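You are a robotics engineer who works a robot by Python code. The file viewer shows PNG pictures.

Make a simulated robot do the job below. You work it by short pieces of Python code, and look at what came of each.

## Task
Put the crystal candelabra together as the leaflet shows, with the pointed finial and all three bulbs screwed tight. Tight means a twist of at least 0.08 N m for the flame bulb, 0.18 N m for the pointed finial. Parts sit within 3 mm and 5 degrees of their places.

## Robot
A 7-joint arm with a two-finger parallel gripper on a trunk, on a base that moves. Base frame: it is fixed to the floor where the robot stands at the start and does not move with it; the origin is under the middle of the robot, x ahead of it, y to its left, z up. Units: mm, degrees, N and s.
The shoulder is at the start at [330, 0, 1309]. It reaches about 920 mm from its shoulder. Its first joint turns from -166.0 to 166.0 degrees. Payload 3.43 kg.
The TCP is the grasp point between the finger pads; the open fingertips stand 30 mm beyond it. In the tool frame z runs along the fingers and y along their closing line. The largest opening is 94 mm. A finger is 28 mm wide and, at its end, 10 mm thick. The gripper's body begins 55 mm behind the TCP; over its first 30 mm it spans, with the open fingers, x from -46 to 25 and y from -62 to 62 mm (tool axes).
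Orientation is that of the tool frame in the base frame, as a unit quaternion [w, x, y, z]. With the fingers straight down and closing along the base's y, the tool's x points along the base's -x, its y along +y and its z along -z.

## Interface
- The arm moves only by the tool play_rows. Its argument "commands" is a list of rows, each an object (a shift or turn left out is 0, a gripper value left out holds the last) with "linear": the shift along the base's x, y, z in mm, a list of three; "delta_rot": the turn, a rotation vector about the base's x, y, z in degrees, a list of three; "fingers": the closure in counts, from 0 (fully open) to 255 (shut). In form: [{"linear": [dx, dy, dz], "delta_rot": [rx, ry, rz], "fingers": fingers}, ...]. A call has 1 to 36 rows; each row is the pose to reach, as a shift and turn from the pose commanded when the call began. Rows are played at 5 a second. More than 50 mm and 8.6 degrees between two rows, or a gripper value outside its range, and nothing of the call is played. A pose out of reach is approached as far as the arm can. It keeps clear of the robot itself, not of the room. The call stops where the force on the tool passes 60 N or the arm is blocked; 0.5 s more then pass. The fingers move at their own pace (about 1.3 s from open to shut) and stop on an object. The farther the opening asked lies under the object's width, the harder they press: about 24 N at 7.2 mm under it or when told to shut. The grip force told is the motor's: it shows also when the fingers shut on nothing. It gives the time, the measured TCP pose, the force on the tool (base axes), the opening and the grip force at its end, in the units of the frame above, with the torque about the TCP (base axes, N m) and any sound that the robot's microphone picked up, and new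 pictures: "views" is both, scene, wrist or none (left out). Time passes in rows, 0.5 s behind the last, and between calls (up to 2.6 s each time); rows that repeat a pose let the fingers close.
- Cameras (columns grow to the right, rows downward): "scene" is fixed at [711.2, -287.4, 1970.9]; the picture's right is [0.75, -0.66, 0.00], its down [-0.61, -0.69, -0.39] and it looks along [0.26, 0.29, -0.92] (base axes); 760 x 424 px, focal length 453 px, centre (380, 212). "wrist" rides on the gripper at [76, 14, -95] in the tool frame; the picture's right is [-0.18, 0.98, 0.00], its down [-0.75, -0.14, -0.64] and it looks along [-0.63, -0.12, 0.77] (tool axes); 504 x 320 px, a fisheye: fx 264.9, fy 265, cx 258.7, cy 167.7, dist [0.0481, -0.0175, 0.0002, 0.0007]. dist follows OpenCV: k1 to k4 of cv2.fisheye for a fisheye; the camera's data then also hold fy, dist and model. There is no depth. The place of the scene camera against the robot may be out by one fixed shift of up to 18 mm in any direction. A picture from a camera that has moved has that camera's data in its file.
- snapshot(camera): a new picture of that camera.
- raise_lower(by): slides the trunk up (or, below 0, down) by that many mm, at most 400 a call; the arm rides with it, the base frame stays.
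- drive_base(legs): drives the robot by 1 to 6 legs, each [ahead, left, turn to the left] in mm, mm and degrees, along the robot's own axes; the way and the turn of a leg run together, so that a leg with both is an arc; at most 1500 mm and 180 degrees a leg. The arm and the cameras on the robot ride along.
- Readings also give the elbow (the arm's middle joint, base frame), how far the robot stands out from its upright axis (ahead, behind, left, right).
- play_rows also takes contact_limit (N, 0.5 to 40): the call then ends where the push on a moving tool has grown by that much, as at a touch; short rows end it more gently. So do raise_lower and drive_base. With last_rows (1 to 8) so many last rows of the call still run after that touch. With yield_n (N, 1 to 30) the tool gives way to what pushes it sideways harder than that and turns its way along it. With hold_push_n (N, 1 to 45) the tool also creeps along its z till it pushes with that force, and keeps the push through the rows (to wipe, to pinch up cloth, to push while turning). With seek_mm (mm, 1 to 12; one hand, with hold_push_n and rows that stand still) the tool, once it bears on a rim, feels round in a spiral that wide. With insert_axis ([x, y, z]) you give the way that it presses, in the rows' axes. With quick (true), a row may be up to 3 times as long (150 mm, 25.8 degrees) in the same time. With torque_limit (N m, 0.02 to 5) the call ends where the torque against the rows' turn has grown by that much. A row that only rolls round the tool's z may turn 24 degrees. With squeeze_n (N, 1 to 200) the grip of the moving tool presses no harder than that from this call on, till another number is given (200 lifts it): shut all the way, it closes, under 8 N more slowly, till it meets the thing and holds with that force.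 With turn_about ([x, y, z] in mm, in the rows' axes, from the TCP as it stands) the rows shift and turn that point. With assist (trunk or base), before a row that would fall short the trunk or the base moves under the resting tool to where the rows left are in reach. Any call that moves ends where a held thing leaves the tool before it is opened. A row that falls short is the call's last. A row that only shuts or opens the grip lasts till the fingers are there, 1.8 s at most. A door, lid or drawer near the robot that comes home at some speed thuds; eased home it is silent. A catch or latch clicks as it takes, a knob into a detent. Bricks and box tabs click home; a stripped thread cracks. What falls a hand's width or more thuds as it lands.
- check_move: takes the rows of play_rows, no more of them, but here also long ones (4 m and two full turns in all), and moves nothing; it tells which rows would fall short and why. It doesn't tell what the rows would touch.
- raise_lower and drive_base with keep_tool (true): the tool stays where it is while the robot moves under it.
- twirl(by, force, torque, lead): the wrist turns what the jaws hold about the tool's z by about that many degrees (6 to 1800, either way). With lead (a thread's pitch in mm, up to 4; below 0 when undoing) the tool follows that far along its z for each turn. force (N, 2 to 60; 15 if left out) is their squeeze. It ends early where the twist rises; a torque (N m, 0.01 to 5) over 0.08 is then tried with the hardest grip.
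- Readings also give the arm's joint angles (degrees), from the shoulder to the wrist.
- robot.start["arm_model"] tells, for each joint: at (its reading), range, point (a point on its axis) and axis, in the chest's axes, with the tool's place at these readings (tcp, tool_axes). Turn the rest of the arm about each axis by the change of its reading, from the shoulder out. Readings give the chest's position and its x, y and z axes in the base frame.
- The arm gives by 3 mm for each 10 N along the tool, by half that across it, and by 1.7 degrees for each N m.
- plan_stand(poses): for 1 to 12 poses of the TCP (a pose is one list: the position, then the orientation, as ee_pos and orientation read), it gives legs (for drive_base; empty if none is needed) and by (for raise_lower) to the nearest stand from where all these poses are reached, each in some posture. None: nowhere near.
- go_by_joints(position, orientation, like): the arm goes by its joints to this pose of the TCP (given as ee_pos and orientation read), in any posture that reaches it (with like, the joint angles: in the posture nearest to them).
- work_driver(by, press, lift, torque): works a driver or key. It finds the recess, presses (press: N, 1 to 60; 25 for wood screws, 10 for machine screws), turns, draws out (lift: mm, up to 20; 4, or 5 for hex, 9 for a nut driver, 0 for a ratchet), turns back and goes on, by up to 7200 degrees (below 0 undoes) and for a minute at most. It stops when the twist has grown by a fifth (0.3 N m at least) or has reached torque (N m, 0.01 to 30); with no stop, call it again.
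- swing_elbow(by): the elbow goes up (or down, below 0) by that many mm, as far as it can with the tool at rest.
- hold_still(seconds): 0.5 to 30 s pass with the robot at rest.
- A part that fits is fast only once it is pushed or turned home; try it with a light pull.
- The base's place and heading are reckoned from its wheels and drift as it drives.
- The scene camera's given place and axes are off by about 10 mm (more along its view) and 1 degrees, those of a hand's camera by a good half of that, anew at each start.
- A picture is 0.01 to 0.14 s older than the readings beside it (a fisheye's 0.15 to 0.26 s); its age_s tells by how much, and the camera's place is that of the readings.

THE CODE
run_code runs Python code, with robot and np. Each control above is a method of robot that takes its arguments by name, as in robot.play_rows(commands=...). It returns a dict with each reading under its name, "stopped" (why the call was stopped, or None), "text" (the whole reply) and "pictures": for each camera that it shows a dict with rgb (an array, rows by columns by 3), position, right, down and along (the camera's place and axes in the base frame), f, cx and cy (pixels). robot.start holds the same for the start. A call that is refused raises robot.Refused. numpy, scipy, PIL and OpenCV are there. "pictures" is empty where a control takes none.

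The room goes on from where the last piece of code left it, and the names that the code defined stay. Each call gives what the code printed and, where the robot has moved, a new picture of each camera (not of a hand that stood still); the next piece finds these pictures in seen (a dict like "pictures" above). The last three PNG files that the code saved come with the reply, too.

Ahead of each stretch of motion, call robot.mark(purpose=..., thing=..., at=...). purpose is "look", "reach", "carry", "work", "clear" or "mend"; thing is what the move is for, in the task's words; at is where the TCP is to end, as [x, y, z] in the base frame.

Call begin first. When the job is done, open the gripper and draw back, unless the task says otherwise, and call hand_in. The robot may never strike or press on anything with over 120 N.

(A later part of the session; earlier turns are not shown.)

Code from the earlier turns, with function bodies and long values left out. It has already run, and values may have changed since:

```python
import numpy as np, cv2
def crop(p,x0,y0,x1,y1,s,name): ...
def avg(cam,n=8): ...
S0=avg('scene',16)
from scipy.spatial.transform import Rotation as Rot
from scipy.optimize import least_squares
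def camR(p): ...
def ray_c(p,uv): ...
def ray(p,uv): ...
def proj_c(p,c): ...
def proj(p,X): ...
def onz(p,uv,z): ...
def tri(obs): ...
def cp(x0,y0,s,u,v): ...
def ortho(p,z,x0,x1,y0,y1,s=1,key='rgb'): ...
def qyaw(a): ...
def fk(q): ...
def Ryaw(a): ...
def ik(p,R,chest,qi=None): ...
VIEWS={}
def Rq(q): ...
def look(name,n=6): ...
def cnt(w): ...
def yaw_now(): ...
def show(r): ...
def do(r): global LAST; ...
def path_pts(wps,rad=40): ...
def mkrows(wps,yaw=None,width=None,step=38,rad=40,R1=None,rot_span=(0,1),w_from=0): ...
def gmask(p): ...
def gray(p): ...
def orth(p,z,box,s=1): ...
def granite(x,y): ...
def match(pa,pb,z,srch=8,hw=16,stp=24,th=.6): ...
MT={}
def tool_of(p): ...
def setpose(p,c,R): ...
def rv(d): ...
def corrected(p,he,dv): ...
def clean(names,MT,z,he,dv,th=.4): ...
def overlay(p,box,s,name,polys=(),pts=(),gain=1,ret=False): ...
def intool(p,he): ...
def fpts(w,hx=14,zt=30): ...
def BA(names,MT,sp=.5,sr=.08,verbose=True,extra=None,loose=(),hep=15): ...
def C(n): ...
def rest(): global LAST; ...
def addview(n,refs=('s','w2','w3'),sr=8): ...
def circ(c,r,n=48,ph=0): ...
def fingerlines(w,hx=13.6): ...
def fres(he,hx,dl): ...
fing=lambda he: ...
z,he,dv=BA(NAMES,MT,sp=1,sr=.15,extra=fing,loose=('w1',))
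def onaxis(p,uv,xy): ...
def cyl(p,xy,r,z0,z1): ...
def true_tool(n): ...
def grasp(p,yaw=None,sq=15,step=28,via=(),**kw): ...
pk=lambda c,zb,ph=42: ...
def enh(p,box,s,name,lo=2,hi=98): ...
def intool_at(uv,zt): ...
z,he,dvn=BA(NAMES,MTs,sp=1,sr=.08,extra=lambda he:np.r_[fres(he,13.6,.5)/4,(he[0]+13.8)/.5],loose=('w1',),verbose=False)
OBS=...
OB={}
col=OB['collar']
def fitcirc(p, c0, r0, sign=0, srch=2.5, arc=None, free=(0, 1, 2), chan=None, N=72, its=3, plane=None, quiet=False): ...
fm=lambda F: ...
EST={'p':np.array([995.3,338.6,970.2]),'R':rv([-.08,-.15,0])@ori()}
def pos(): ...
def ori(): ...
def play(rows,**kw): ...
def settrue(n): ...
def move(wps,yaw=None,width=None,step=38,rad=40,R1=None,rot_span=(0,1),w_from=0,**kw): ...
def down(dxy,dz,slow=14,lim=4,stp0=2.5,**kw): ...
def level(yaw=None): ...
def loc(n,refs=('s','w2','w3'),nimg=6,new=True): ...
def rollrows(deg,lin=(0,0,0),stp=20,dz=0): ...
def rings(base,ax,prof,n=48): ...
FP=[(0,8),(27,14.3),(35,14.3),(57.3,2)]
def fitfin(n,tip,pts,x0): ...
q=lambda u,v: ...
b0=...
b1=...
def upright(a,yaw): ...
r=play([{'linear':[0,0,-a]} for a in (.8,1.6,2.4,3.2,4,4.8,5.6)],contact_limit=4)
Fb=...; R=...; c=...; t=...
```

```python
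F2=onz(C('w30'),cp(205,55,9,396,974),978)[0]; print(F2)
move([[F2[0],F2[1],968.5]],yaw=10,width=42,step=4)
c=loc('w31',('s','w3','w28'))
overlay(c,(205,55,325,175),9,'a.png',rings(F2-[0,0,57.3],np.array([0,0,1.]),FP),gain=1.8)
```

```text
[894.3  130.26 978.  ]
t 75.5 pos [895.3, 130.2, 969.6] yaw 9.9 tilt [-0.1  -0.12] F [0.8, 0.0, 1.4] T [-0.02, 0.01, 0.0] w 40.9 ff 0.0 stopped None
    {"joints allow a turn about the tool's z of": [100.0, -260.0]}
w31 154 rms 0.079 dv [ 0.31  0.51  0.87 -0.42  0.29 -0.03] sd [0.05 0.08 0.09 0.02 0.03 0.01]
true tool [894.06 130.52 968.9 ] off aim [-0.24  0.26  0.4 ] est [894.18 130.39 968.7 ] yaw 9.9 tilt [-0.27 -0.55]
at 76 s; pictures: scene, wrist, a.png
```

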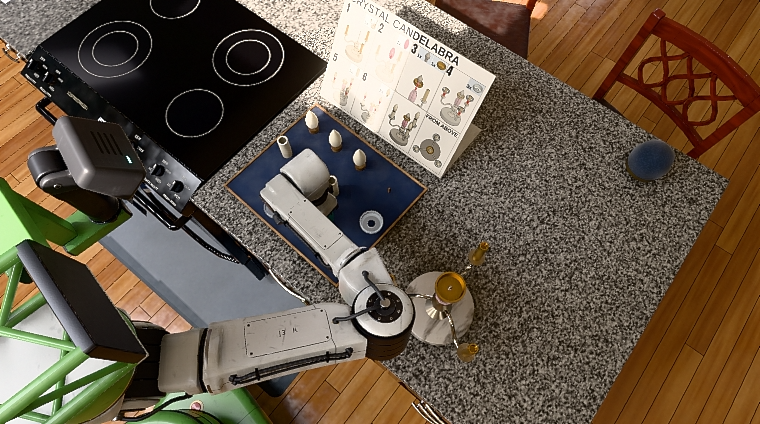

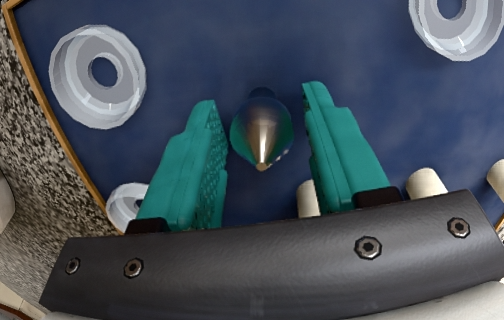

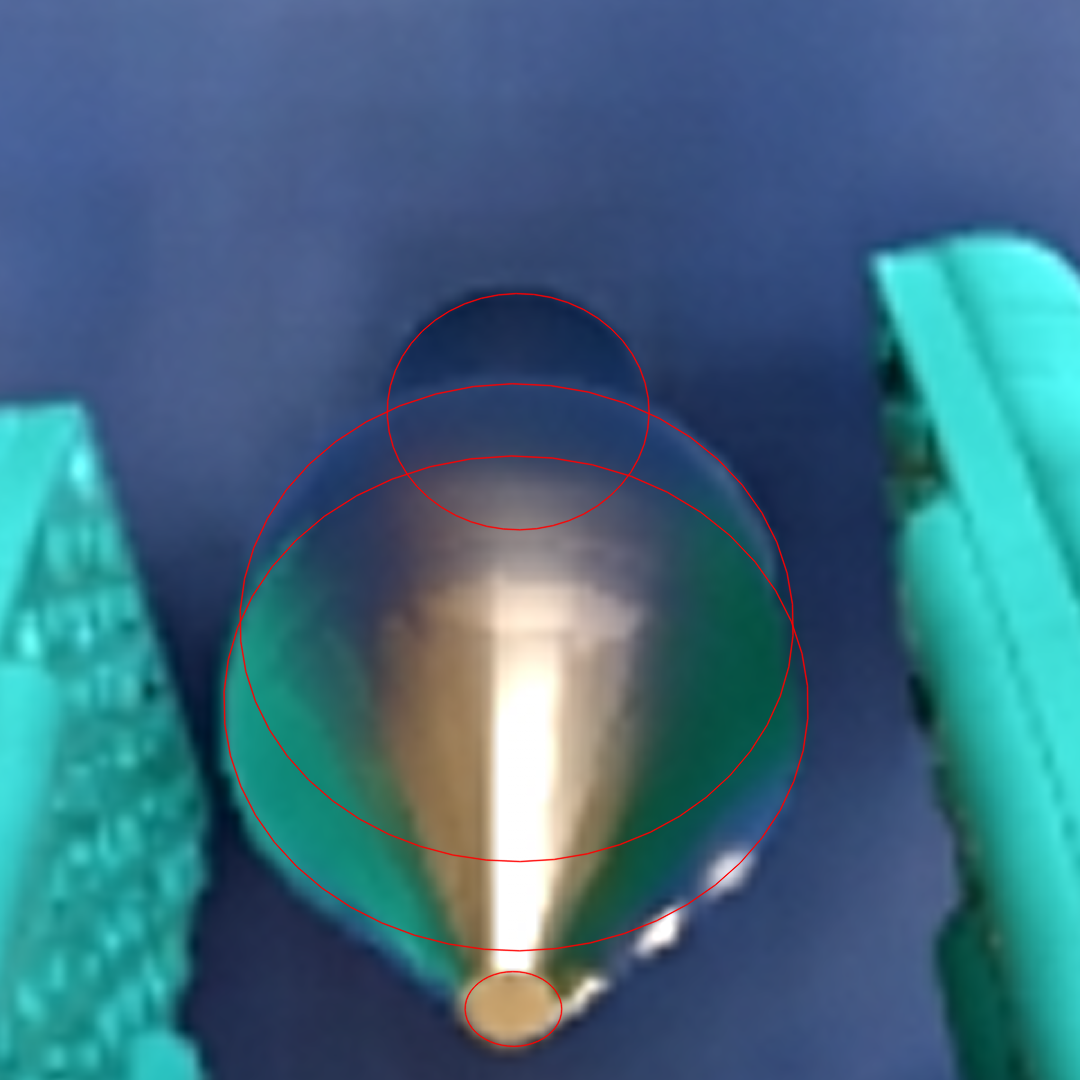

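```python
EST['R']=Ryaw(10)
r=play([{'fingers':255}])
if r['finger_force']>15 and 25<r['gripper_width']<28:
    p=pos()
    rows=mkrows([[p[0],p[1],1060],[935,-90,1222],[col[0],col[1],1222],[col[0],col[1],1218]],yaw=150,rad=[60,100,4],step=36,rot_span=(.1,.97)); rows.append(rows[-1])
    ck=robot.check_move(commands=rows)['text']; print(len(rows),ck)
    if 'every row' in ck:
        robot.mark(purpose='carry',thing='pointed finial',at=[950,-220,1186])
        r=play(rows); print(r['joint angles'],r['elbow'])
        c=loc('w32'); t,R=true_tool('w32')
        FP=[(0,8.15),(27,14.3),(35,14.3),(57.3,2)]
        overlay(c,(205,55,325,175),9,'a.png',[t+L@R.T for L in rings(np.array([0,0,48]),np.array([0,0,-1.]),FP)]+cyl(c,col,2.6,1126.5,1139),gain=1.3)
        overlay(c,(235,55,290,110),18,'b.png',gain=1.2)
        overlay(c,(0,0,504,250),3,'c.png',[circ(OB[k],8.5) for k in 'LRF']+[circ([col[0],col[1],941],80)])
```

```text
t 76.3 pos [895.5, 130.2, 969.2] yaw 9.9 tilt [-0.1  -0.12] F [-0.2, -1.1, 0.2] T [-0.01, -0.03, 0.0] w 26.9 ff 24.0 stopped None
    {'mean force': [0.29, -0.06, 0.06], "joints allow a turn about the tool's z of": [100.0, -260.0]}
24 every row is in reach
t 81.3 pos [949.5, -220.4, 1218.2] yaw 149.9 tilt [ 0. -0.] F [0.6, 0.1, -1.3] T [0.02, 0.0, 0.0] w 26.9 ff 24.0 stopped None
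    {"joints allow a turn about the tool's z of": [240.0, -60.0]}
[72.2, 96.9, -77.1, 108.5, 100.8, -99.8, -112.0] [629.3, -339.5, 1361.1]
w32 247 rms 0.051 dv [ 0.76 -0.05 -0.59  0.07  0.44  0.2 ] sd [0.17 0.19 0.06 0.03 0.03 0.01]
true tool [ 950.86 -220.89 1218.38] off aim [ 1.12 -1.34  0.38] est [ 950.31 -220.22 1218.19] yaw 150.0 tilt [-0.29  0.21]
at 81 s; pictures: scene, wrist, a.png, b.png, c.png
```

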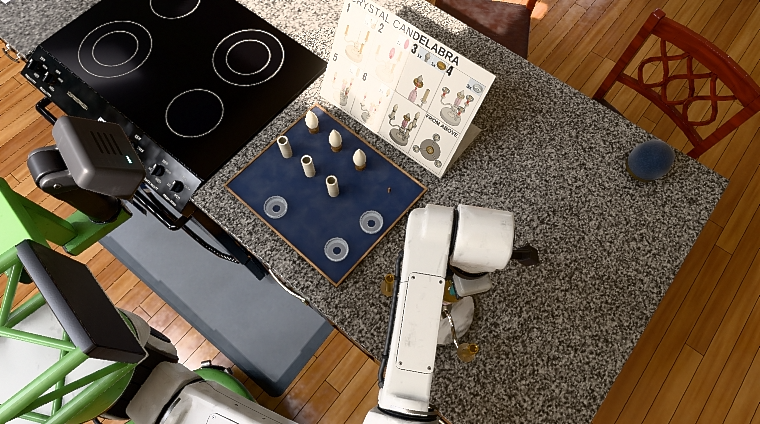

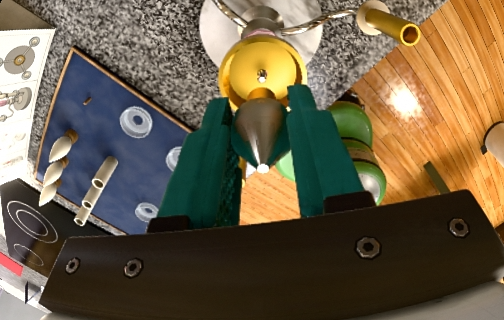

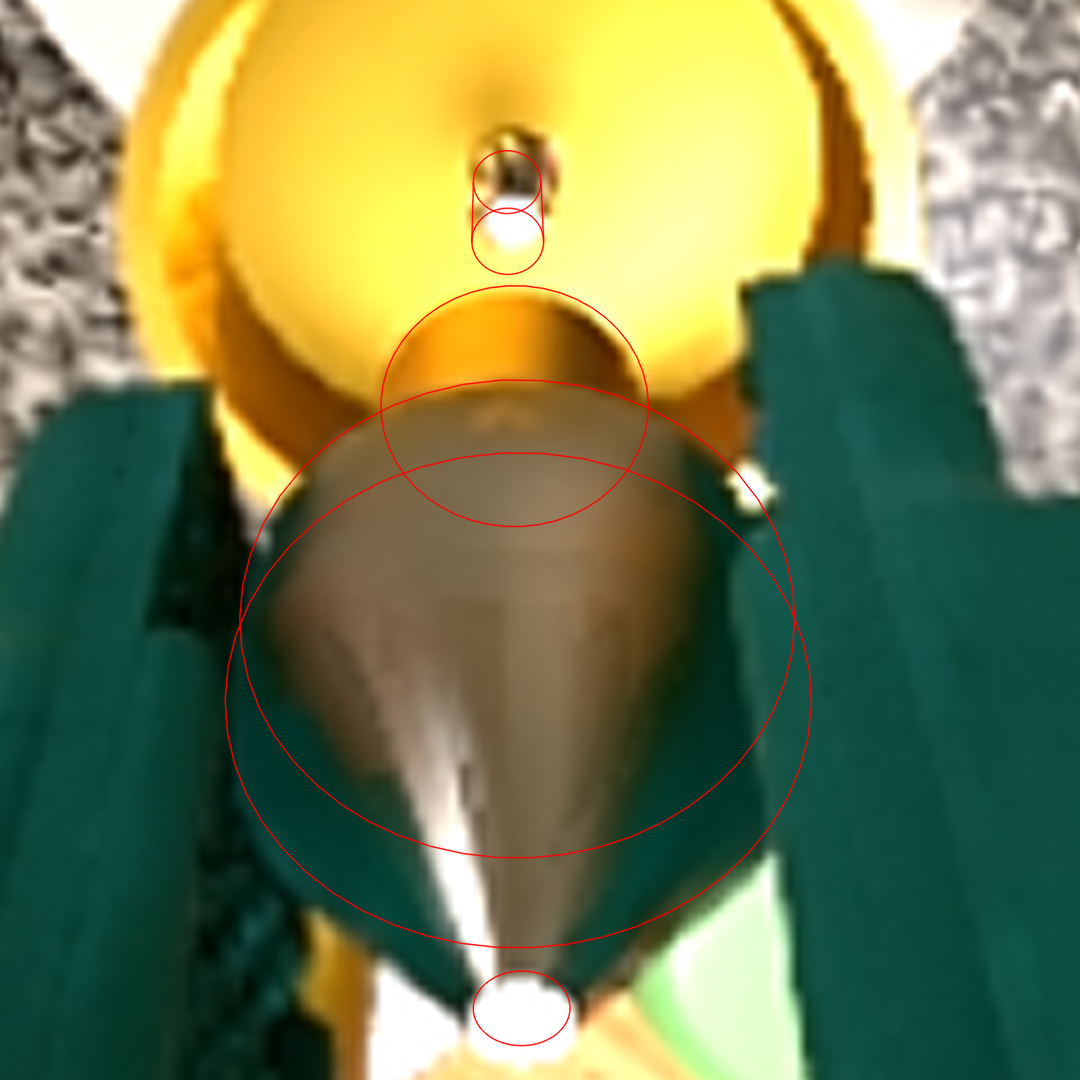

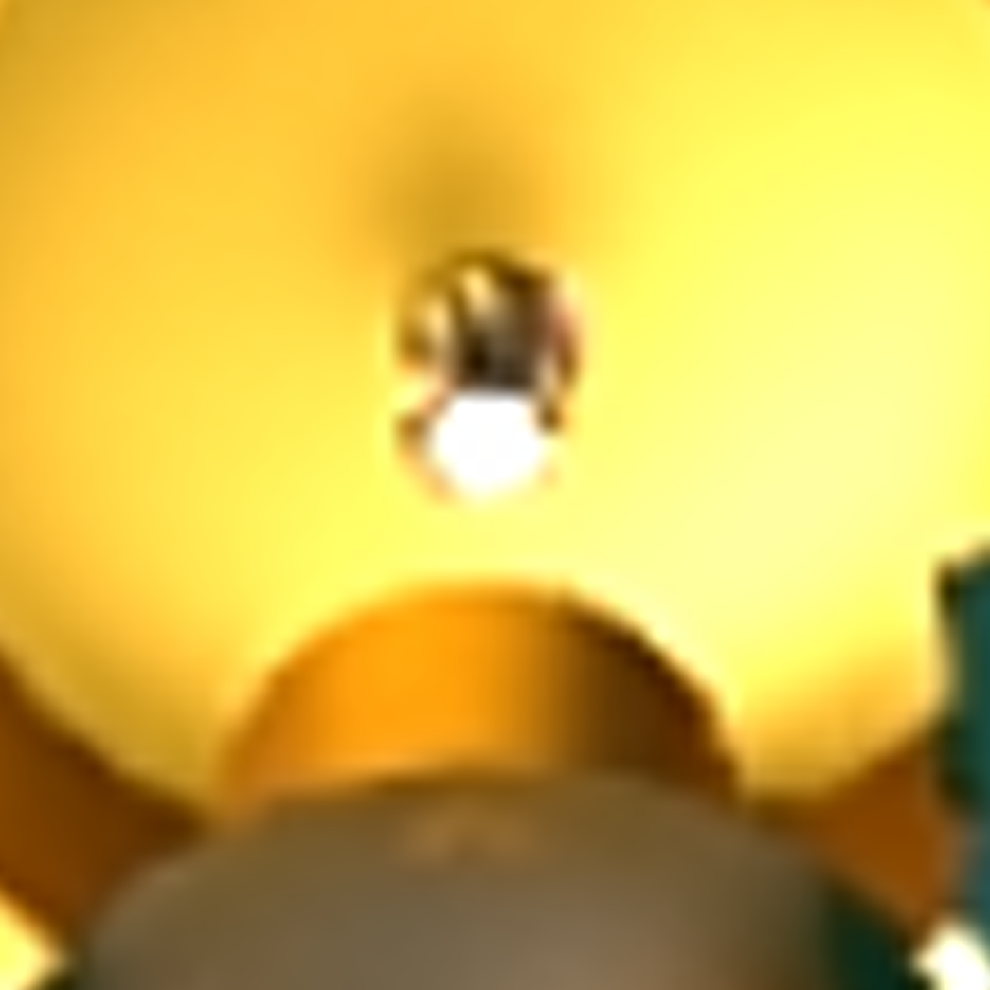

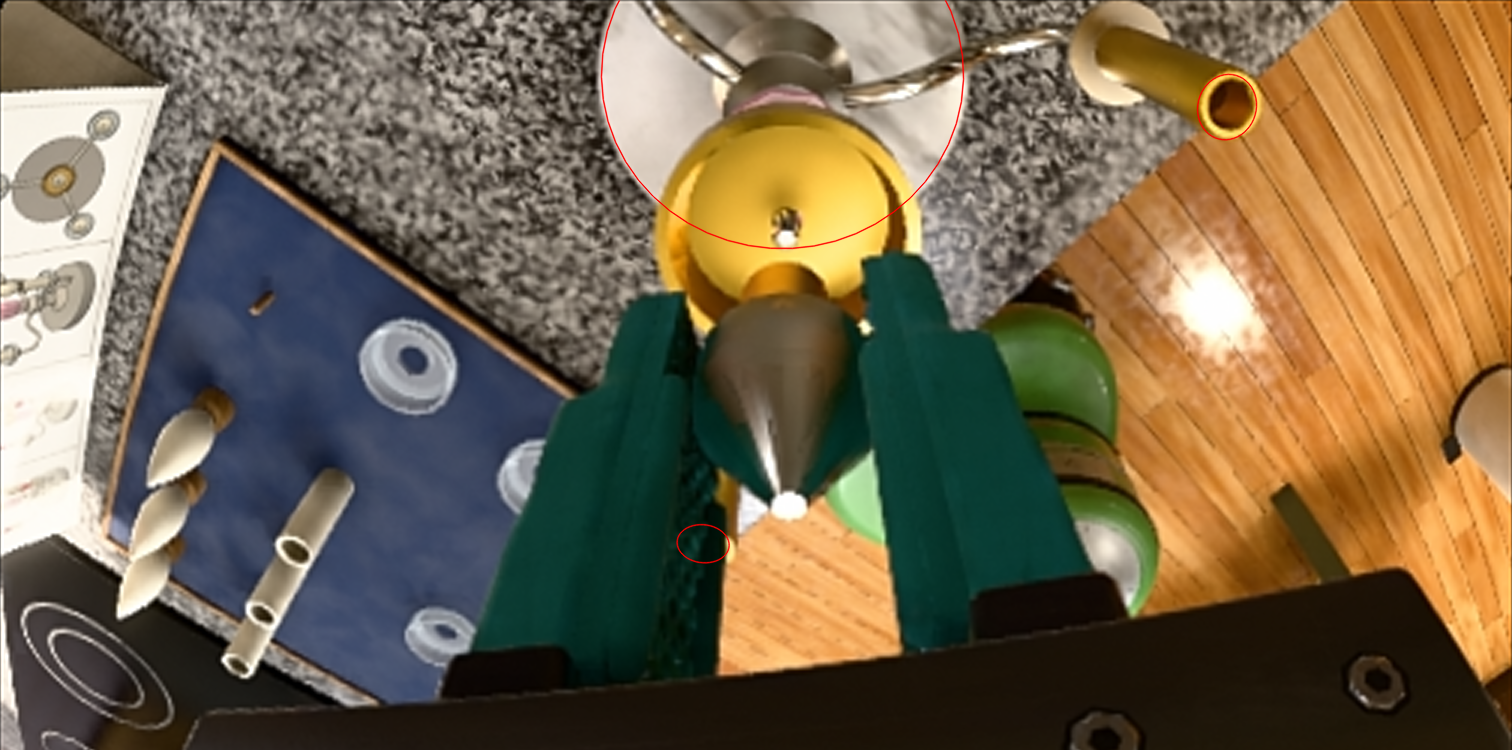

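```python
S4=avg('scene',10)
def shift(a,b,box):
    x0,y0,x1,y1=box; A=a['f32'].mean(2).astype(np.float32); B=b['f32'].mean(2).astype(np.float32)
    M=np.float32([[1,0,x0],[0,1,y0]]); cc,M=cv2.findTransformECC(A[y0:y1,x0:x1].copy(),B,M,cv2.MOTION_TRANSLATION,(3,100,1e-5),None,1); return cc,M[:,2]-[x0,y0]
print('R socket',shift(S0,S4,(460,345,478,358)),'marble',shift(S0,S4,(445,318,465,336)),'granite',shift(S0,S4,(500,320,540,360)))
print('rod top',tri([(C('w17'),cp(170,20,6,553,654)),(C('w18'),cp(170,20,6,565,660)),(C('w32'),cp(235,55,18,484,442))]))
print('dish hole',tri([(C('w18'),cp(170,20,6,554,585)),(C('w23'),cp(205,50,9,467,285)),(C('w27'),cp(205,50,9,523,382)),(C('w32'),cp(235,55,18,490,337))]))
def BA2(names,MT,intr=False):
    def unpack(x): return x[0],x[1:7],x[7:9],x[9:13],{n:x[13+6*i:19+6*i] for i,n in enumerate(names)}
    def f(x,det=False):
        z_,he_,gt,K,dv_=unpack(x); Cs={}
        for n in names:
            p=corrected(VIEWS[n],he_,dv_[n])
            if n!='s': p['f']+=K[0]; p['fy']+=K[0]; p['cx']+=K[1]; p['cy']+=K[2]; p['dist']=p['dist']+[K[3]/100,0,0,0]
            Cs[n]=p
        res=np.concatenate([(proj(Cs[b],onz(Cs[a],m[:,:2],z_))-m[:,2:4]).ravel()/.1 for (a,b),m in MT.items() if a in names and b in names and len(m)])
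        if det: print('rms',np.median(np.abs(res))*.148)
        res=np.sign(res)*np.sqrt(4*np.log1p(res**2/4)); pr=[gt/.5,K/(2 if intr else .001),fres(he_,13.6,.5)/5]
        for n in names:
            l=n in('w0','w1')
            pr+=[dv_[n][:3]/(25 if n=='s' else 4 if l else 1.1),(dv_[n][3:]-np.r_[gt,0])/(1 if n=='s' else .3 if l else .08)]
        return np.concatenate([res]+pr)
    x=np.r_[z,he,np.zeros(6),np.concatenate([dv[n] for n in names])]
    r=least_squares(f,x,x_scale='jac',max_nfev=15); o=unpack(r.x); f(r.x,True)
    print(r.cost,o[:4],np.sqrt(np.diag(np.linalg.inv(r.jac.T@r.jac)))[:13]); return o
NAMES=['w1','w2','w3','w4','w5','w6','w7','w9','w10','w11','w17','w18','w23','w25','w27','w29','w32','s']
MTs={k:(v[::max(1,len(v)//50)]) for k,v in MT.items()}
o1=BA2(NAMES,MTs); o2=BA2(NAMES,MTs,True)
for n in NAMES: print(n,o1[4][n],o2[4][n])
```

```text
R socket (0.8606282832389422, array([-0.02, -0.06])) marble (0.9766407065546436, array([ 0.07, -0.01])) granite (0.9938696338758697, array([ 0.03, -0.01]))
rod top (array([ 950.49, -219.69, 1137.63]), array([-0.3 , -0.23, -0.5 , -0.02, -1.08,  0.55]))
dish hole (array([ 950.23, -220.39, 1126.39]), array([-0.35, -0.05, -0.11, -0.04, -0.12, -0.05, -0.43,  0.22]))
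rms 0.045868672565732425
1033.553823353991 (np.float64(912.4531478230597), array([-13.07,  -3.19,   9.99,   0.19,  -0.04,   0.51]), array([-0.1 ,  0.14]), array([ 0., -0., -0., -0.])) [1.08 0.37 0.32 0.95 0.03 0.03 0.1  0.03 0.03 0.   0.   0.   0.  ]
rms 0.044078140250224176
980.8182821194433 (np.float64(912.6613094216849), array([-12.84,  -3.24,   9.73,   0.32,  -0.02,   0.52]), array([-0.11,  0.07]), array([ 0.43, -0.92,  0.  , -0.1 ])) [1.08 0.38 0.32 0.96 0.03 0.03 0.1  0.03 0.03 0.08 0.11 0.09 0.01]
w1 [-3.65  0.85 -1.23 -0.01  0.01 -0.02] [-3.84  0.69 -1.45 -0.04 -0.08 -0.04]
w2 [-3.22 -1.42 -1.23 -0.18  0.17 -0.02] [-3.5  -1.64 -1.2  -0.19  0.1  -0.03]
w3 [ 0.07  0.34 -0.87 -0.06  0.16 -0.01] [-0.17  0.14 -0.77 -0.07  0.1  -0.01]
w4 [-1.57 -1.04  1.43 -0.24  0.24  0.04] [-1.59 -1.03  1.29 -0.26  0.16  0.06]
w5 [ 1.39 -0.66 -1.57 -0.12  0.03 -0.  ] [ 1.54 -0.58 -1.66 -0.13 -0.02  0.  ]
w6 [-0.48  0.46 -0.74 -0.08  0.12 -0.07] [-0.54  0.44 -0.84 -0.09  0.04 -0.04]
w7 [-0.77 -0.72  0.55 -0.15  0.1   0.04] [-0.61 -0.64  0.46 -0.16  0.05  0.04]
w9 [ 0.13 -0.63  0.42 -0.07  0.19 -0.06] [ 0.03 -0.68  0.45 -0.09  0.11 -0.06]
w10 [ 1.26  0.98 -0.54 -0.12  0.1  -0.04] [ 1.26  0.93 -0.51 -0.13  0.02 -0.04]
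w11 [-0.06  0.14  2.29 -0.08  0.11 -0.1 ] [ 0.12  0.13  2.32 -0.09  0.04 -0.1 ]
w17 [-1.09  0.85  0.11 -0.06  0.13  0.09] [-1.08  0.8   0.13 -0.07  0.06  0.09]
w18 [ 0.87 -0.36 -0.74 -0.08  0.21  0.05] [ 0.88 -0.43 -0.72 -0.09  0.13  0.05]
w23 [ 0.94  1.22  0.53 -0.09  0.1   0.04] [ 0.84  1.16  0.57 -0.11  0.01  0.04]
w25 [ 2.1  -0.38  1.3  -0.02  0.2   0.02] [ 2.03 -0.44  1.33 -0.03  0.12  0.02]
w27 [ 0.32  0.11  0.86 -0.18  0.05 -0.06] [ 0.56  0.69  0.93 -0.19  0.03 -0.04]
w29 [ 0.91  0.94 -0.92 -0.07  0.08 -0.08] [ 0.98  0.46 -1.08 -0.14  0.06 -0.1 ]
w32 [-0.57  0.07 -0.76  0.05  0.22  0.16] [-0.48  0.62 -0.57  0.    0.11  0.13]
s [13.71 17.96  2.46 -0.53  0.41 -1.09] [11.23 18.8   1.03 -0.58  0.24 -1.01]
at 81 s; pictures: none, as the robot has not moved
```

```python
z,he,GT,_,dvn=o1; dv.update(dvn)
import inspect
def loc(n,refs=('s','w2','w3'),nimg=6,new=True,quiet=False):
    if new: look(n,nimg)
    x0=np.r_[0,0,0,GT,0]; dv[n]=x0.copy(); ok=False
    for it in range(2):
        ms=[]
        for a in refs:
            m=match(C(a),C(n),z,8,stp=16)
            if len(m)>3:
                med=np.median(m[:,6:8],0); m=m[np.linalg.norm(m[:,6:8]-med,axis=1)<(3 if it==0 else .8)]; MT[a,n]=m; ms.append(np.c_[onz(C(a),m[:,:2],z),m[:,2:4]])
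        if not ms: print('no matches'); break
        ms=np.vstack(ms)
        def f(x):
            e=(proj(corrected(VIEWS[n],he,x),ms[:,:3])-ms[:,3:]).ravel()/.12
            return np.r_[np.sign(e)*np.sqrt(4*np.log1p(e**2/4)),x[:3]/1.5,(x-x0)[3:]/.1]
        r=least_squares(f,dv[n]); dv[n]=r.x
    else:
        sd=np.sqrt(np.diag(np.linalg.inv(r.jac.T@r.jac))); ok=sd[:3].max()<.6 and np.abs(r.x[:3]).max()<5
        if not quiet: print(n,len(ms),'rms %.3f'%(r.fun[:-6].std()*.12),'dv',r.x,'sd',sd)
    if not ok: dv[n]=x0; EST['K']=np.array(EST.get('K',0))*.4; print(n,'using the reading')
    if not quiet: settrue(n)
    return C(n)
for n in('w13','w14','w16','w19','w24','w28','w30','w31'): loc(n,new=False,quiet=True,refs=('s','w3','w6'))
OBS['rod']=[('w17',cp(170,20,6,553,654)),('w18',cp(170,20,6,565,660)),('w32',cp(235,55,18,484,442)),('w2',cp(210,100,11,243,858))]
OBS['hole']=[('w18',cp(170,20,6,554,585)),('w23',cp(205,50,9,467,285)),('w27',cp(205,50,9,523,382)),('w32',cp(235,55,18,490,337))]
OBS['fin2']=[('w30',cp(205,55,9,396,974)),('w31',cp(205,55,9,510,1011))]
for k,o in OBS.items():
    OB[k],e=tri([(C(n),np.array(uv,float)) for n,uv in o]); print(k,OB[k],np.abs(e).max().round(2))
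col=OB['collar']; rod=OB['rod']
q=lambda u,v:cp(205,55,9,u,v); q2=lambda u,v:cp(235,55,18,u,v)
b2,a2=fitfin('w32',q(522,1018),[(0,q2(222,775)),(0,q2(310,648)),(0,q2(480,585)),(0,q2(650,645)),(0,q2(738,780)),(1,q2(480,770)),(1,q(300,480)),(1,q(720,470))],[0,0,48,0,0])
b3,a3=fitfin('w31',q(510,1011),[(0,q(397,350)),(0,q(518,290)),(0,q(640,360)),(1,q(515,380)),(2,q(222,720))],[0,0,48,0,0])
t,R=true_tool('w31'); print('foot on tray',t+R@b3)
t,R=true_tool('w25'); print('foot at first touch',t+R@b0)
t,R=true_tool('w32'); print(t,np.degrees(R[:2,2]),'foot',t+R@b2,'rod in tool',R.T@(rod-t), 'rod by this view',onz(C('w32'),cp(235,55,18,484,442),rod[2]))
```

```text
collar [ 948.77 -219.65 1037.39] 0.47
R [ 903.65 -324.74 1116.98] 0.63
L [ 881.77 -127.27 1115.47] 0.03
F [1063.64 -206.53 1116.13] 0.19
Rcup [ 904.85 -325.35 1038.01] 0.5
Lcup [ 879.6  -127.96 1045.15] 0.41
pan3 [977.11  36.08 925.64] 0.4
dish [860.75 314.92 926.08] 0.07
b3 [1065.38  176.41 1005.36] 0.88
b2 [1056.72  261.   1005.73] 0.17
b1 [1047.68  345.66 1004.8 ] 0.17
fin [995.36 336.25 976.9 ] 1.15
s3 [966.09 164.82 989.29] 0.2
s2 [956.65 250.54 987.22] 0.61
s1 [947.34 335.2  985.97] 0.51
rod [ 949.56 -219.81 1138.17] 1.27
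hole [ 949.23 -220.55 1127.  ] 0.47
fin2 [894.18 129.55 978.76] 0.13
base [-0.28 -0.16 47.4 ] belly [-0.16 -0.02 16.4 ] lean deg [0.23 0.27] [ 0.01 -0.07 -0.12 -0.18  0.19 -0.1  -0.18  0.47 -0.21 -0.22 -0.03 -0.1 ]
base [ 0.1   0.32 47.19] belly [ 0.36 -0.   16.19] lean deg [ 0.47 -0.6 ] [ 0.03 -0.03  0.22 -0.22  0.13  0.13 -0.14 -0.   -0.13]
foot on tray [893.85 129.61 921.91]
foot at first touch [ 947.53 -219.29 1139.53]
[ 949.54 -220.77 1218.21] [-0.07  0.19] foot [ 949.32 -220.34 1170.81] rod in tool [-0.25 -0.67 80.05] rod by this view [[ 949.33 -220.7  1138.17]]
at 81 s; pictures: none, as the robot has not moved
```

```python
EST['p']=t+[.1,.25,0]; EST['R']=Rot.from_rotvec(.5*Rot.from_matrix(Ryaw(150)@R.T).as_rotvec()).as_matrix()@R
rodv=np.array([949.35,-220.6,1138.4])
rows=mkrows([[949.55,-220.9,1188.5]],yaw=150,step=12); rows.append(rows[-1]); play(rows)
c=loc('w33'); t,R=true_tool('w33'); print('foot',t+R@b2,'rod',rodv)
overlay(c,(205,35,325,155),9,'a.png',[t+L@R.T for L in rings(b2,a2,FP)]+cyl(c,rodv,2.6,1127,1138.4),gain=1.1)
```

```text
t 82.8 pos [950.5, -221.3, 1188.5] yaw 149.9 tilt [ 0. -0.] F [-0.7, -0.5, -0.3] T [-0.01, 0.02, -0.01] w 26.9 ff 23.8 stopped None
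    {"joints allow a turn about the tool's z of": [290.0, -60.0]}
w33 268 rms 0.055 dv [-0.3  -1.35  0.43  0.13  0.07  0.01] sd [0.12 0.14 0.05 0.03 0.02 0.01]
true tool [ 949.45 -221.73 1187.3 ] off aim [-0.1  -0.83 -1.2 ] est [ 949.5  -221.31 1187.9 ] yaw 149.9 tilt [-0.11  0.15]
foot [ 949.19 -221.32 1139.89] rod [ 949.35 -220.6  1138.4 ]
at 83 s; pictures: scene, wrist, a.png
```

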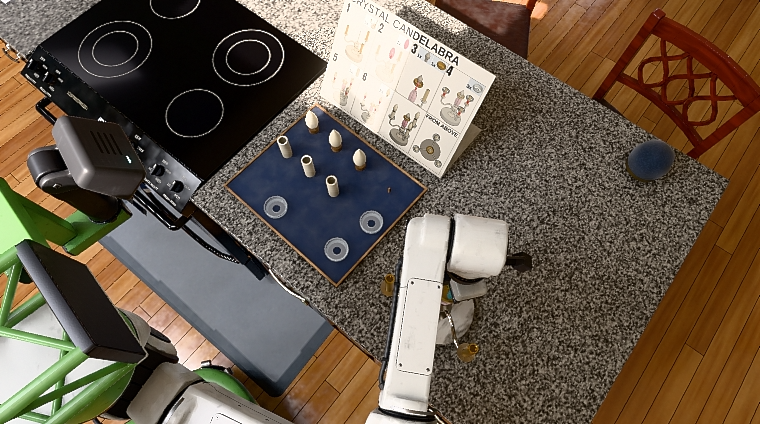

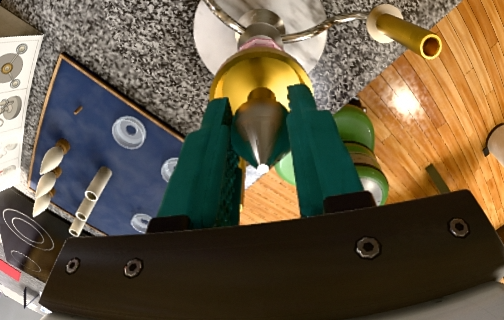

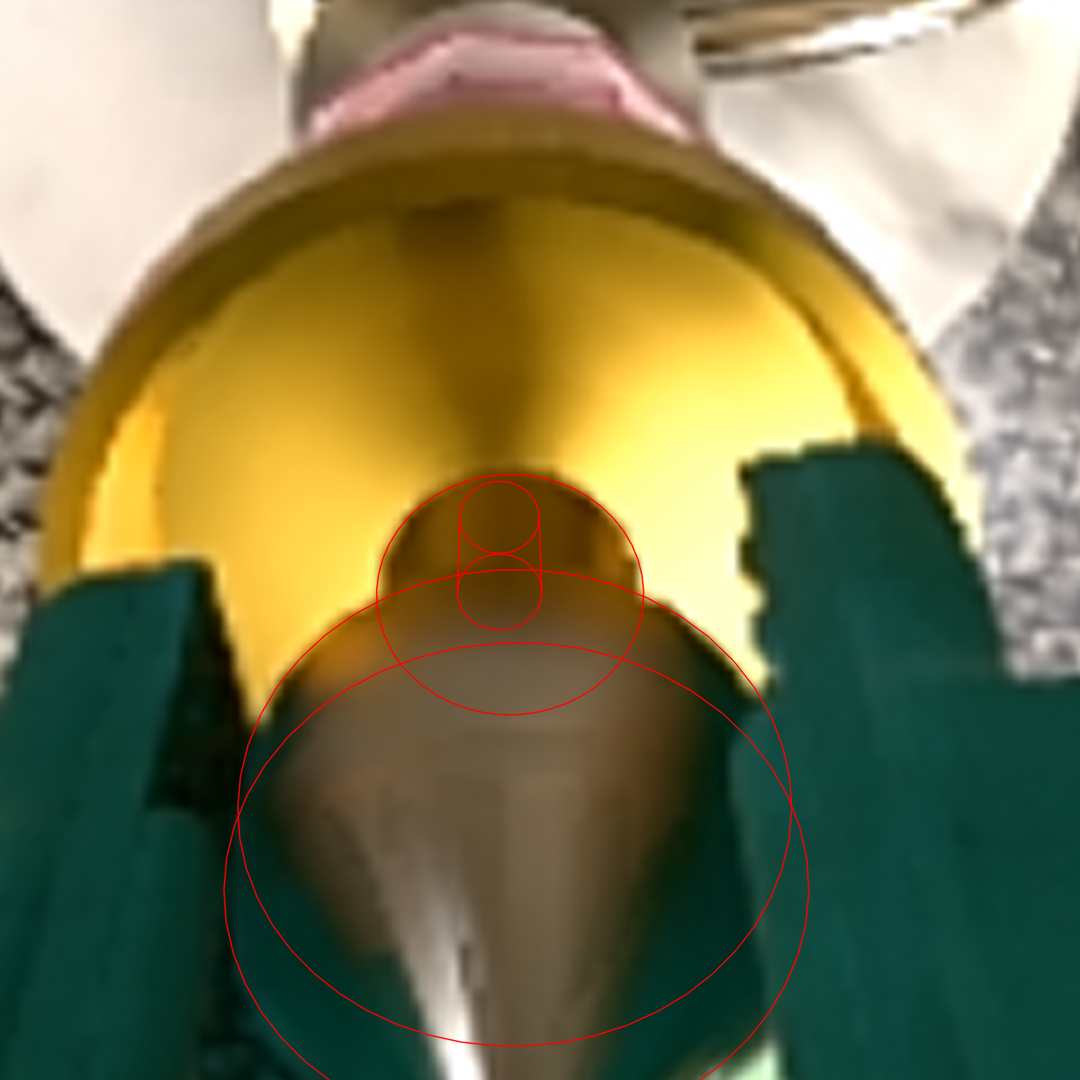

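```python
rows=[{'linear':[.1,.7,-a]} for a in (0.1,.8,1.6,2.6,3.8,5,6.2,7.4,8.6,9.8,11,12.2,13)]
play(rows,contact_limit=3.5)
c=loc('w34'); t,R=true_tool('w34'); print('foot',t+R@b2,'rod',rodv)
overlay(c,(205,55,325,175),9,'a.png',[t+L@R.T for L in rings(b2,a2,FP)]+cyl(c,rodv,2.6,1127,1138.4),gain=1.1)
```

```text
t 85.4 pos [948.4, -219.1, 1180.0] yaw 149.9 tilt [-0.11  0.03] F [-0.5, 0.1, -1.3] T [-0.02, 0.07, -0.02] w 26.9 ff 23.7 stopped stopped in row 11: the force on the tool changed by as much as was asked; the commanded pose now lies on the row's line, as far along as the tool got
    {"joints allow a turn about the tool's z of": [290.0, -60.0], 'stopped in row 11': "the force on the tool changed by as much as was asked; the commanded pose now lies on the row's line, as far along as the tool got"}
w34 267 rms 0.060 dv [-1.38 -0.93 -0.32  0.04  0.13 -0.  ] sd [0.11 0.13 0.05 0.03 0.02 0.01]
true tool [ 949.18 -220.62 1178.83] off aim [-0.41 -0.01 -1.17] est [ 949.39 -220.62 1179.06] yaw 149.8 tilt [-0.15  0.07]
foot [ 948.89 -220.28 1131.43] rod [ 949.35 -220.6  1138.4 ]
at 85 s; pictures: scene, wrist, a.png
```

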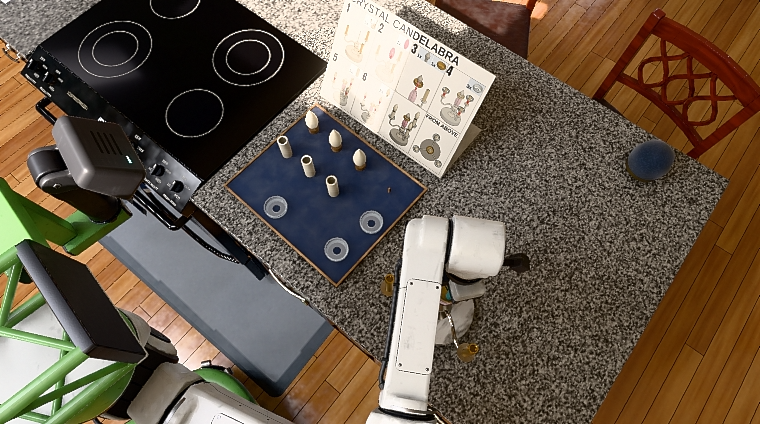

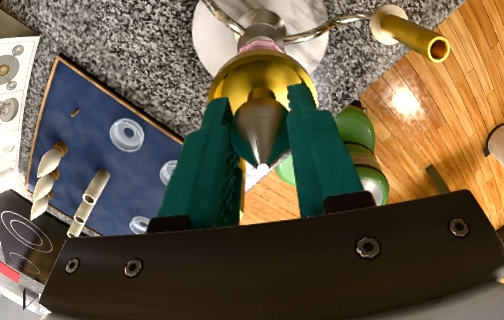

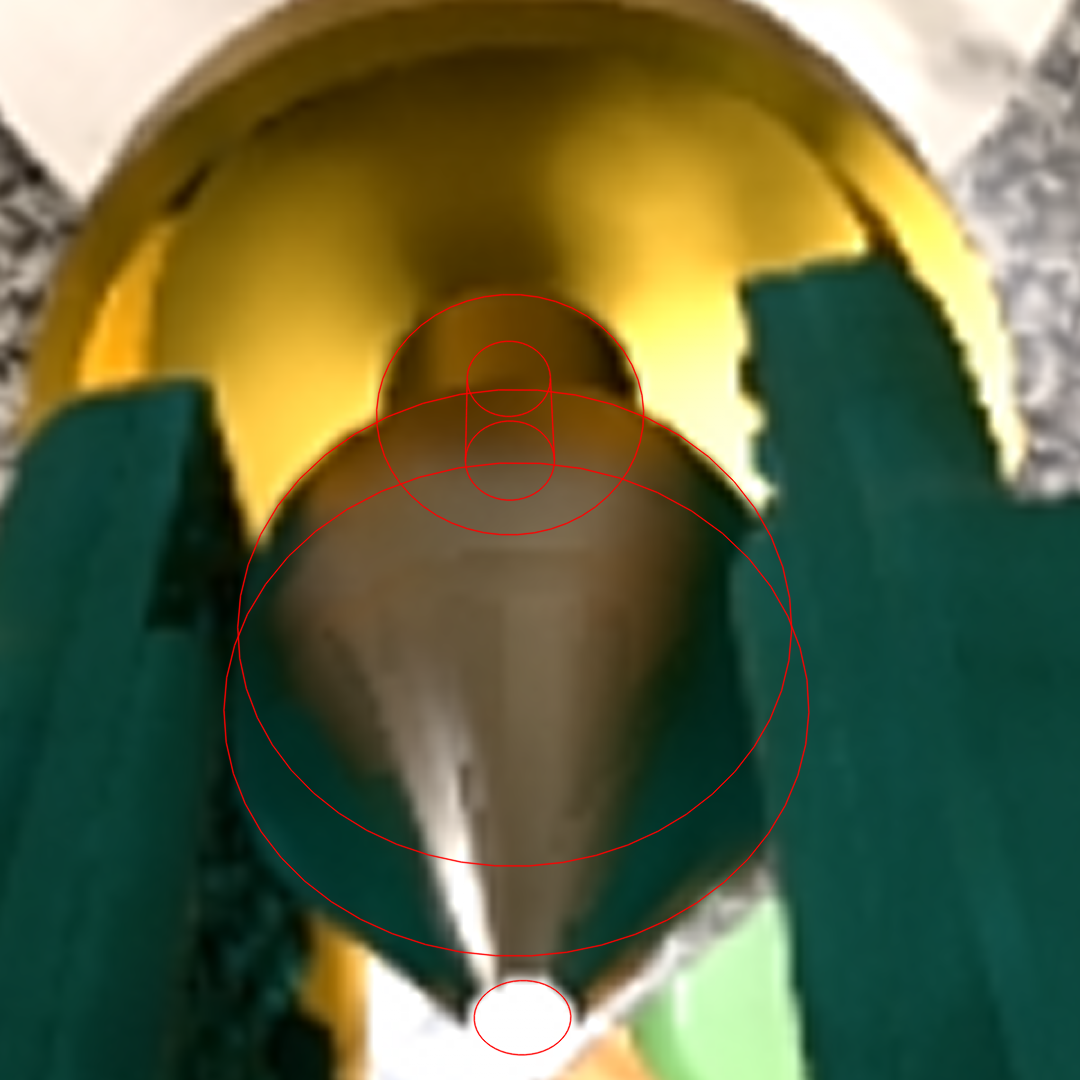

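```python
robot.mark(purpose='work',thing='pointed finial',at=[949,-220,1175])
r=play(rollrows(-210,(0.1,0.2,0),stp=18),hold_push_n=3,torque_limit=.15); print(r['joint angles'],r['elbow'])
c=loc('w35'); t,R=true_tool('w35'); print('foot',t+R@b2,'rod',rodv)
overlay(c,(205,55,325,175),9,'a.png',[t+L@R.T for L in rings(b2,a2,FP)]+cyl(c,rod,2.6,1127,1138.4),gain=1.1)
```

```text
t 88.5 pos [948.6, -219.3, 1178.6] yaw -60.3 tilt [0.06 0.1 ] F [0.4, -3.4, 1.0] T [-0.04, -0.08, 0.03] w 26.9 ff 24.2 stopped None
    {"joints allow a turn about the tool's z of": [80.0, -270.0]}
[72.8, 96.3, -82.9, 110.1, 98.5, -94.4, 98.2] [628.4, -340.9, 1353.7]
w35 538 rms 0.073 dv [-0.06  0.34 -0.09 -0.18 -0.02  1.29] sd [0.05 0.06 0.04 0.01 0.01 0.  ]
true tool [ 949.68 -219.4  1178.04] off aim [ 0.19  1.01 -0.56] est [ 949.59 -219.91 1178.15] yaw -59.9 tilt [-0.11 -0.09]
foot [ 949.6  -219.81 1130.64] rod [ 949.35 -220.6  1138.4 ]
at 89 s; pictures: scene, wrist, a.png
```

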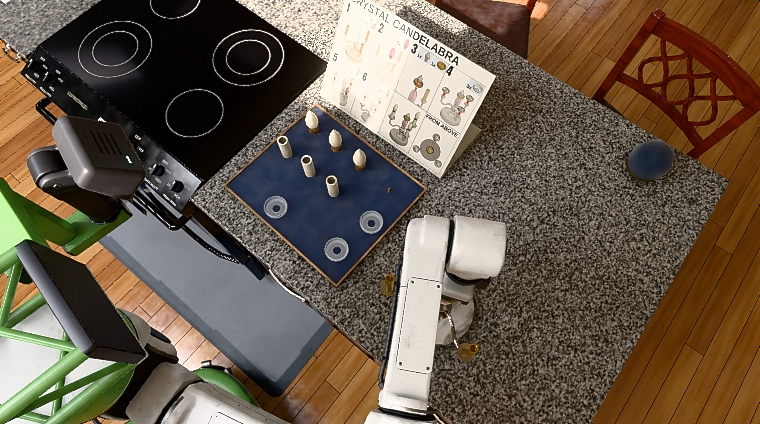

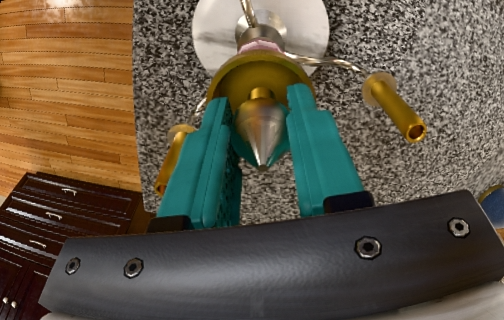

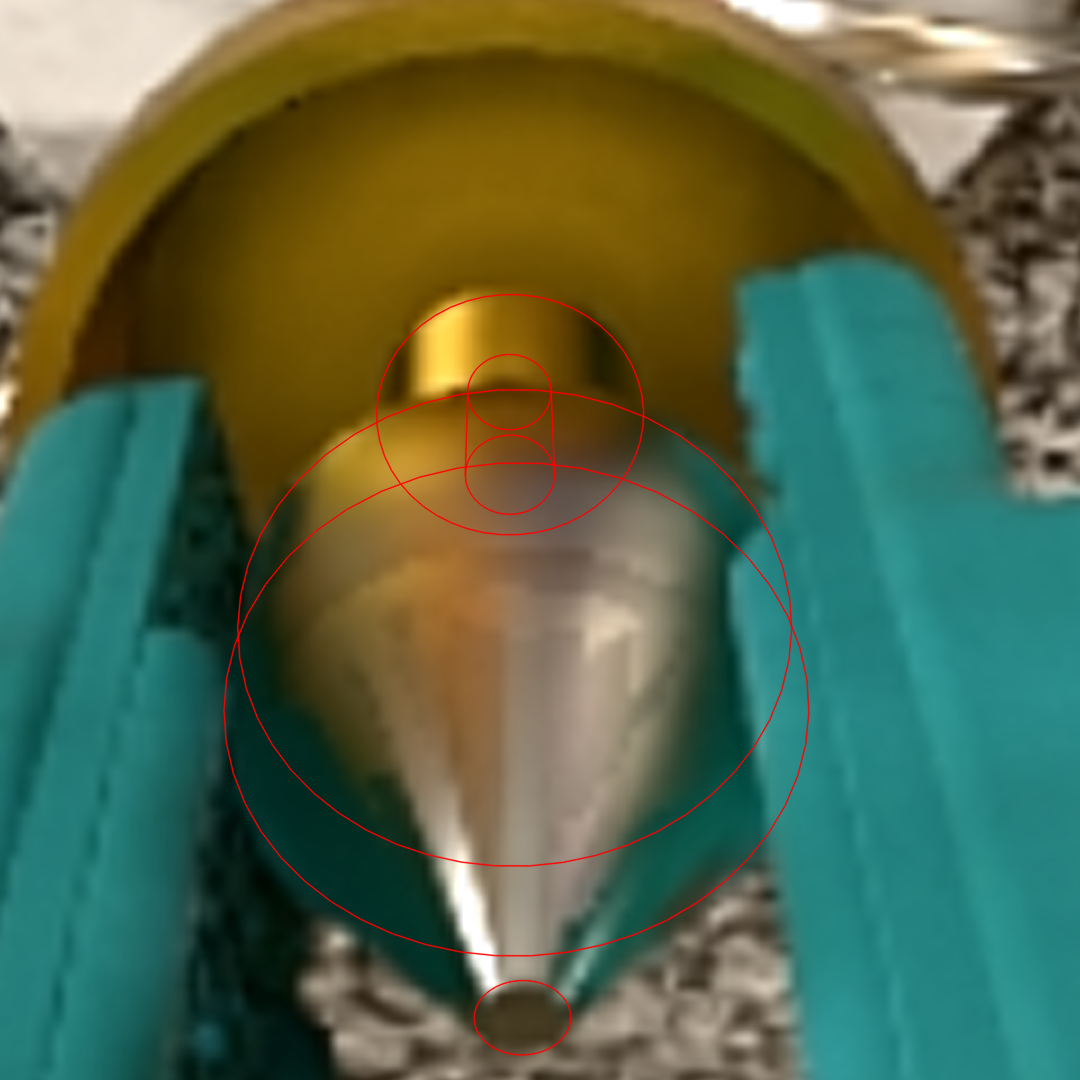

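```python
rows=[{'fingers':cnt(36)}]+rollrows(120,(0,-.4,0),stp=23)
r=play(rows)
r=do(robot.twirl(by=1800,force=15,torque=0.26,lead=1.0)); print(r['text'])
def sync(r):
    EST['p']=np.array(r['ee_pos'],float); EST['R']=Rq(r['orientation']); EST['K']=np.full(3,.7)
sync(r)
c=loc('w36'); t,R=true_tool('w36')
overlay(c,(205,55,325,175),9,'a.png',rings(np.array([949.3,-220,1127.]),np.array([0,0,1.]),FP),gain=1.1)
```

```text
t 92.0 pos [948.5, -220.1, 1177.6] yaw 59.7 tilt [-0.41  0.03] F [-0.6, 0.9, 0.3] T [0.03, -0.02, 0.03] w 35.9 ff 0.1 stopped None
    {"joints allow a turn about the tool's z of": [190.0, -150.0]}
t 156.8 pos [949.5, -220.2, 1175.1] yaw 88.2 tilt [-0.1  -1.05] F [0.2, -0.9, 0.5] T [0.02, -0.03, 0.02] w 41.7 ff 0.1 stopped the twist at the wrist rose to the torque asked for
    {'mean force': [-0.82, 0.25, 0.22], 'fingers rolled': 1280.0, 'strokes': 11}
t: 156.8
ee_pos: [949.5, -220.2, 1175.1]
orientation: [-0.007, -0.696, 0.718, -0.006]
force: [0.2, -0.9, 0.5]
mean force: [-0.82, 0.25, 0.22]
torque: [0.02, -0.03, 0.02]
gripper_width: 41.7
finger_force: 0.1
joint angles: [67.8, 77.1, -67.4, 110.7, 84.4, -116.2, -49.6]
elbow: [653.1, -324.5, 1240.2]
trunk travel left (down, up): [-505.0, 105.0]
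robot x, y, heading: [157.4, 0.7, -0.1]
stands out: [845.0, 450.0, 290.0, 407.0]
chest position: [486.3, 0.2, 1308.7]
chest axes: [[1.0, -0.0018, -0.0002], [0.0018, 1.0, 0.0001], [0.0002, -0.0001, 1.0]]
fingers rolled: 1280.0
strokes: 11
stopped: the twist at the wrist rose to the torque asked for
w36 487 rms 0.073 dv [ 0.7  -0.09  2.84 -0.29  0.29 -0.03] sd [0.05 0.07 0.1  0.01 0.01 0.01]
true tool [ 949.46 -221.06 1175.67] off aim [-0.04 -0.86  0.57] est [ 949.47 -220.8  1175.5 ] yaw 88.2 tilt [-0.38 -1.17]
at 157 s; pictures: scene, wrist, a.png
```

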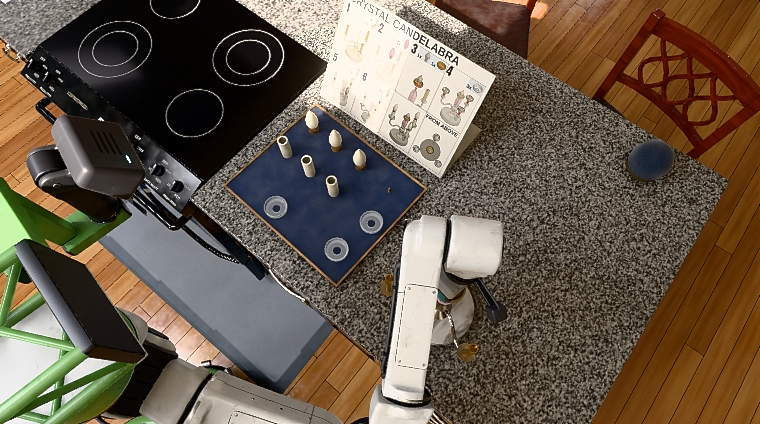

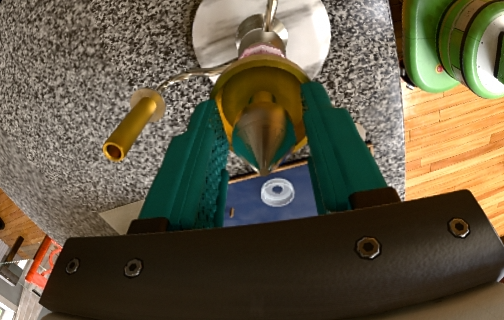

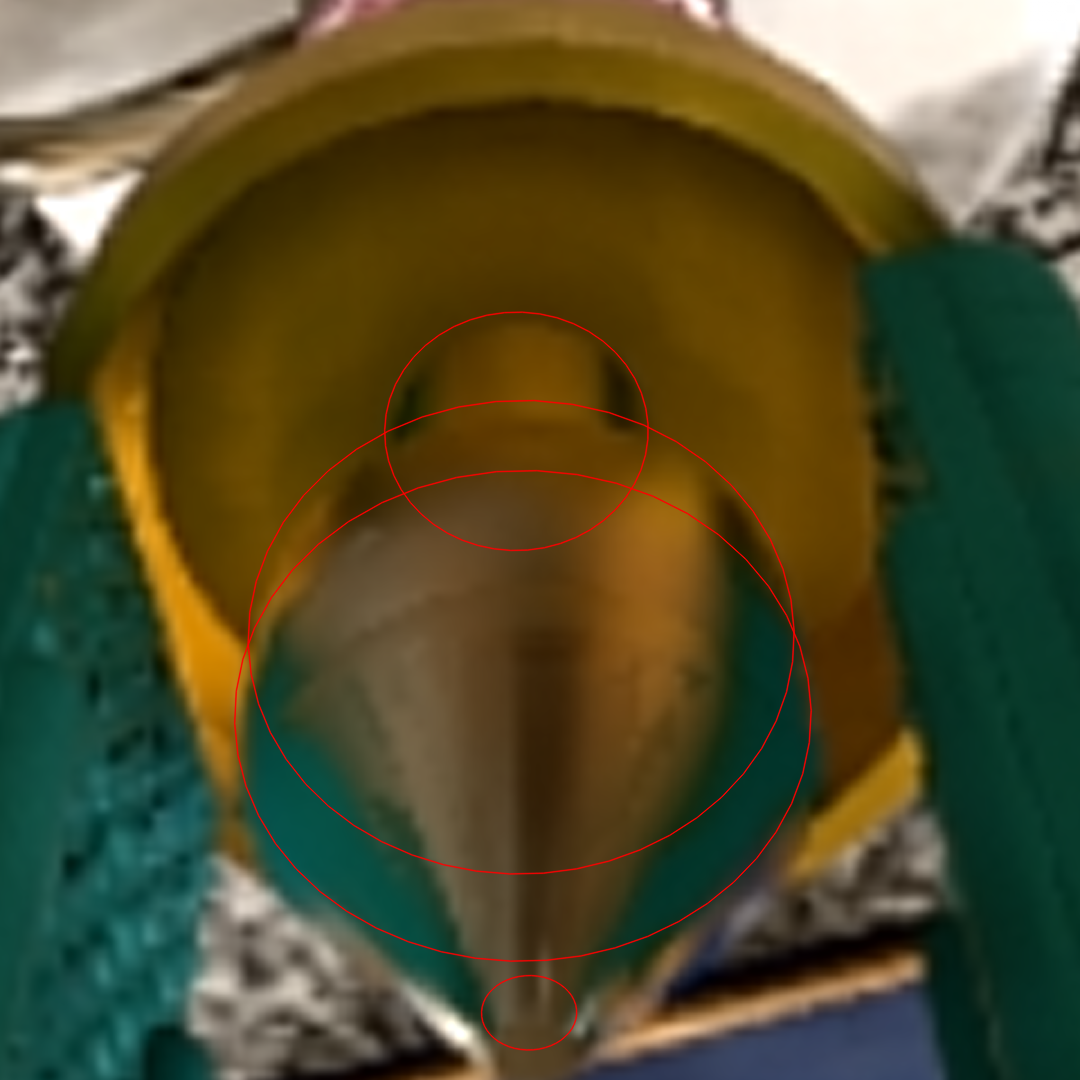

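```python
c=loc('w36',nimg=10); S5=avg('scene',10)
print('R socket',shift(S0,S5,(460,345,478,358)),'marble',shift(S0,S5,(450,322,466,338)),'granite',shift(S0,S5,(520,330,560,370)))
hole=OB['hole']
for n in('w18','w23','w27','w32','w33','w35','w36'):
    print(n,end=' '); y=np.degrees(np.arctan2(*(C(n)['position']-hole)[[1,0]])); fitcirc(C(n),[hole[0],hole[1],1140.3],26.2,free=(0,1),srch=2.5,arc=[(y-70,y+70)])
overlay(c,(205,45,325,190),7,'a.png',rings(np.array([949.3,-220,1127.]),np.array([0,0,1.]),FP)+[circ([hole[0],hole[1],1140.3],29.3),circ([hole[0],hole[1],1140.3],26.2)],gain=1.6)
enh(c,(243,150,283,190),20,'b.png')
overlay(c,(80,0,340,180),5,'c.png',[circ(OB[k],9) for k in 'LRF']+[circ([col[0],col[1],942],80),circ(col,15.7)])
```

```text
w36 487 rms 0.072 dv [ 0.7  -0.09  2.84 -0.29  0.29 -0.03] sd [0.05 0.07 0.1  0.01 0.01 0.01]
true tool [ 949.46 -221.06 1175.67] off aim [-0.01 -0.25  0.17] est [ 949.47 -220.8  1175.5 ] yaw 88.2 tilt [-0.38 -1.17]
R socket (0.9037958416413279, array([-0.09, -0.08])) marble (0.9741081158841272, array([ 0.1 , -0.08])) granite (0.9976458202444028, array([0.03, 0.  ]))
w18 circle [ 949.81 -220.41 1140.3    26.2     0.      0.  ] med res 0.15
w23 circle [ 949.82 -220.38 1140.3    26.2     0.      0.  ] med res 0.15
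w27 circle [ 948.7  -220.92 1140.3    26.2     0.      0.  ] med res 0.32
w32 circle [ 948.68 -220.67 1140.3    26.2     0.      0.  ] med res 0.19
w33 circle [ 948.5  -220.62 1140.3    26.2     0.      0.  ] med res 0.20
w35 circle [ 949.45 -219.8  1140.3    26.2     0.      0.  ] med res 0.20
w36 circle [ 948.68 -219.28 1140.3    26.2     0.      0.  ] med res 0.16
at 157 s; pictures: a.png, b.png, c.png
```

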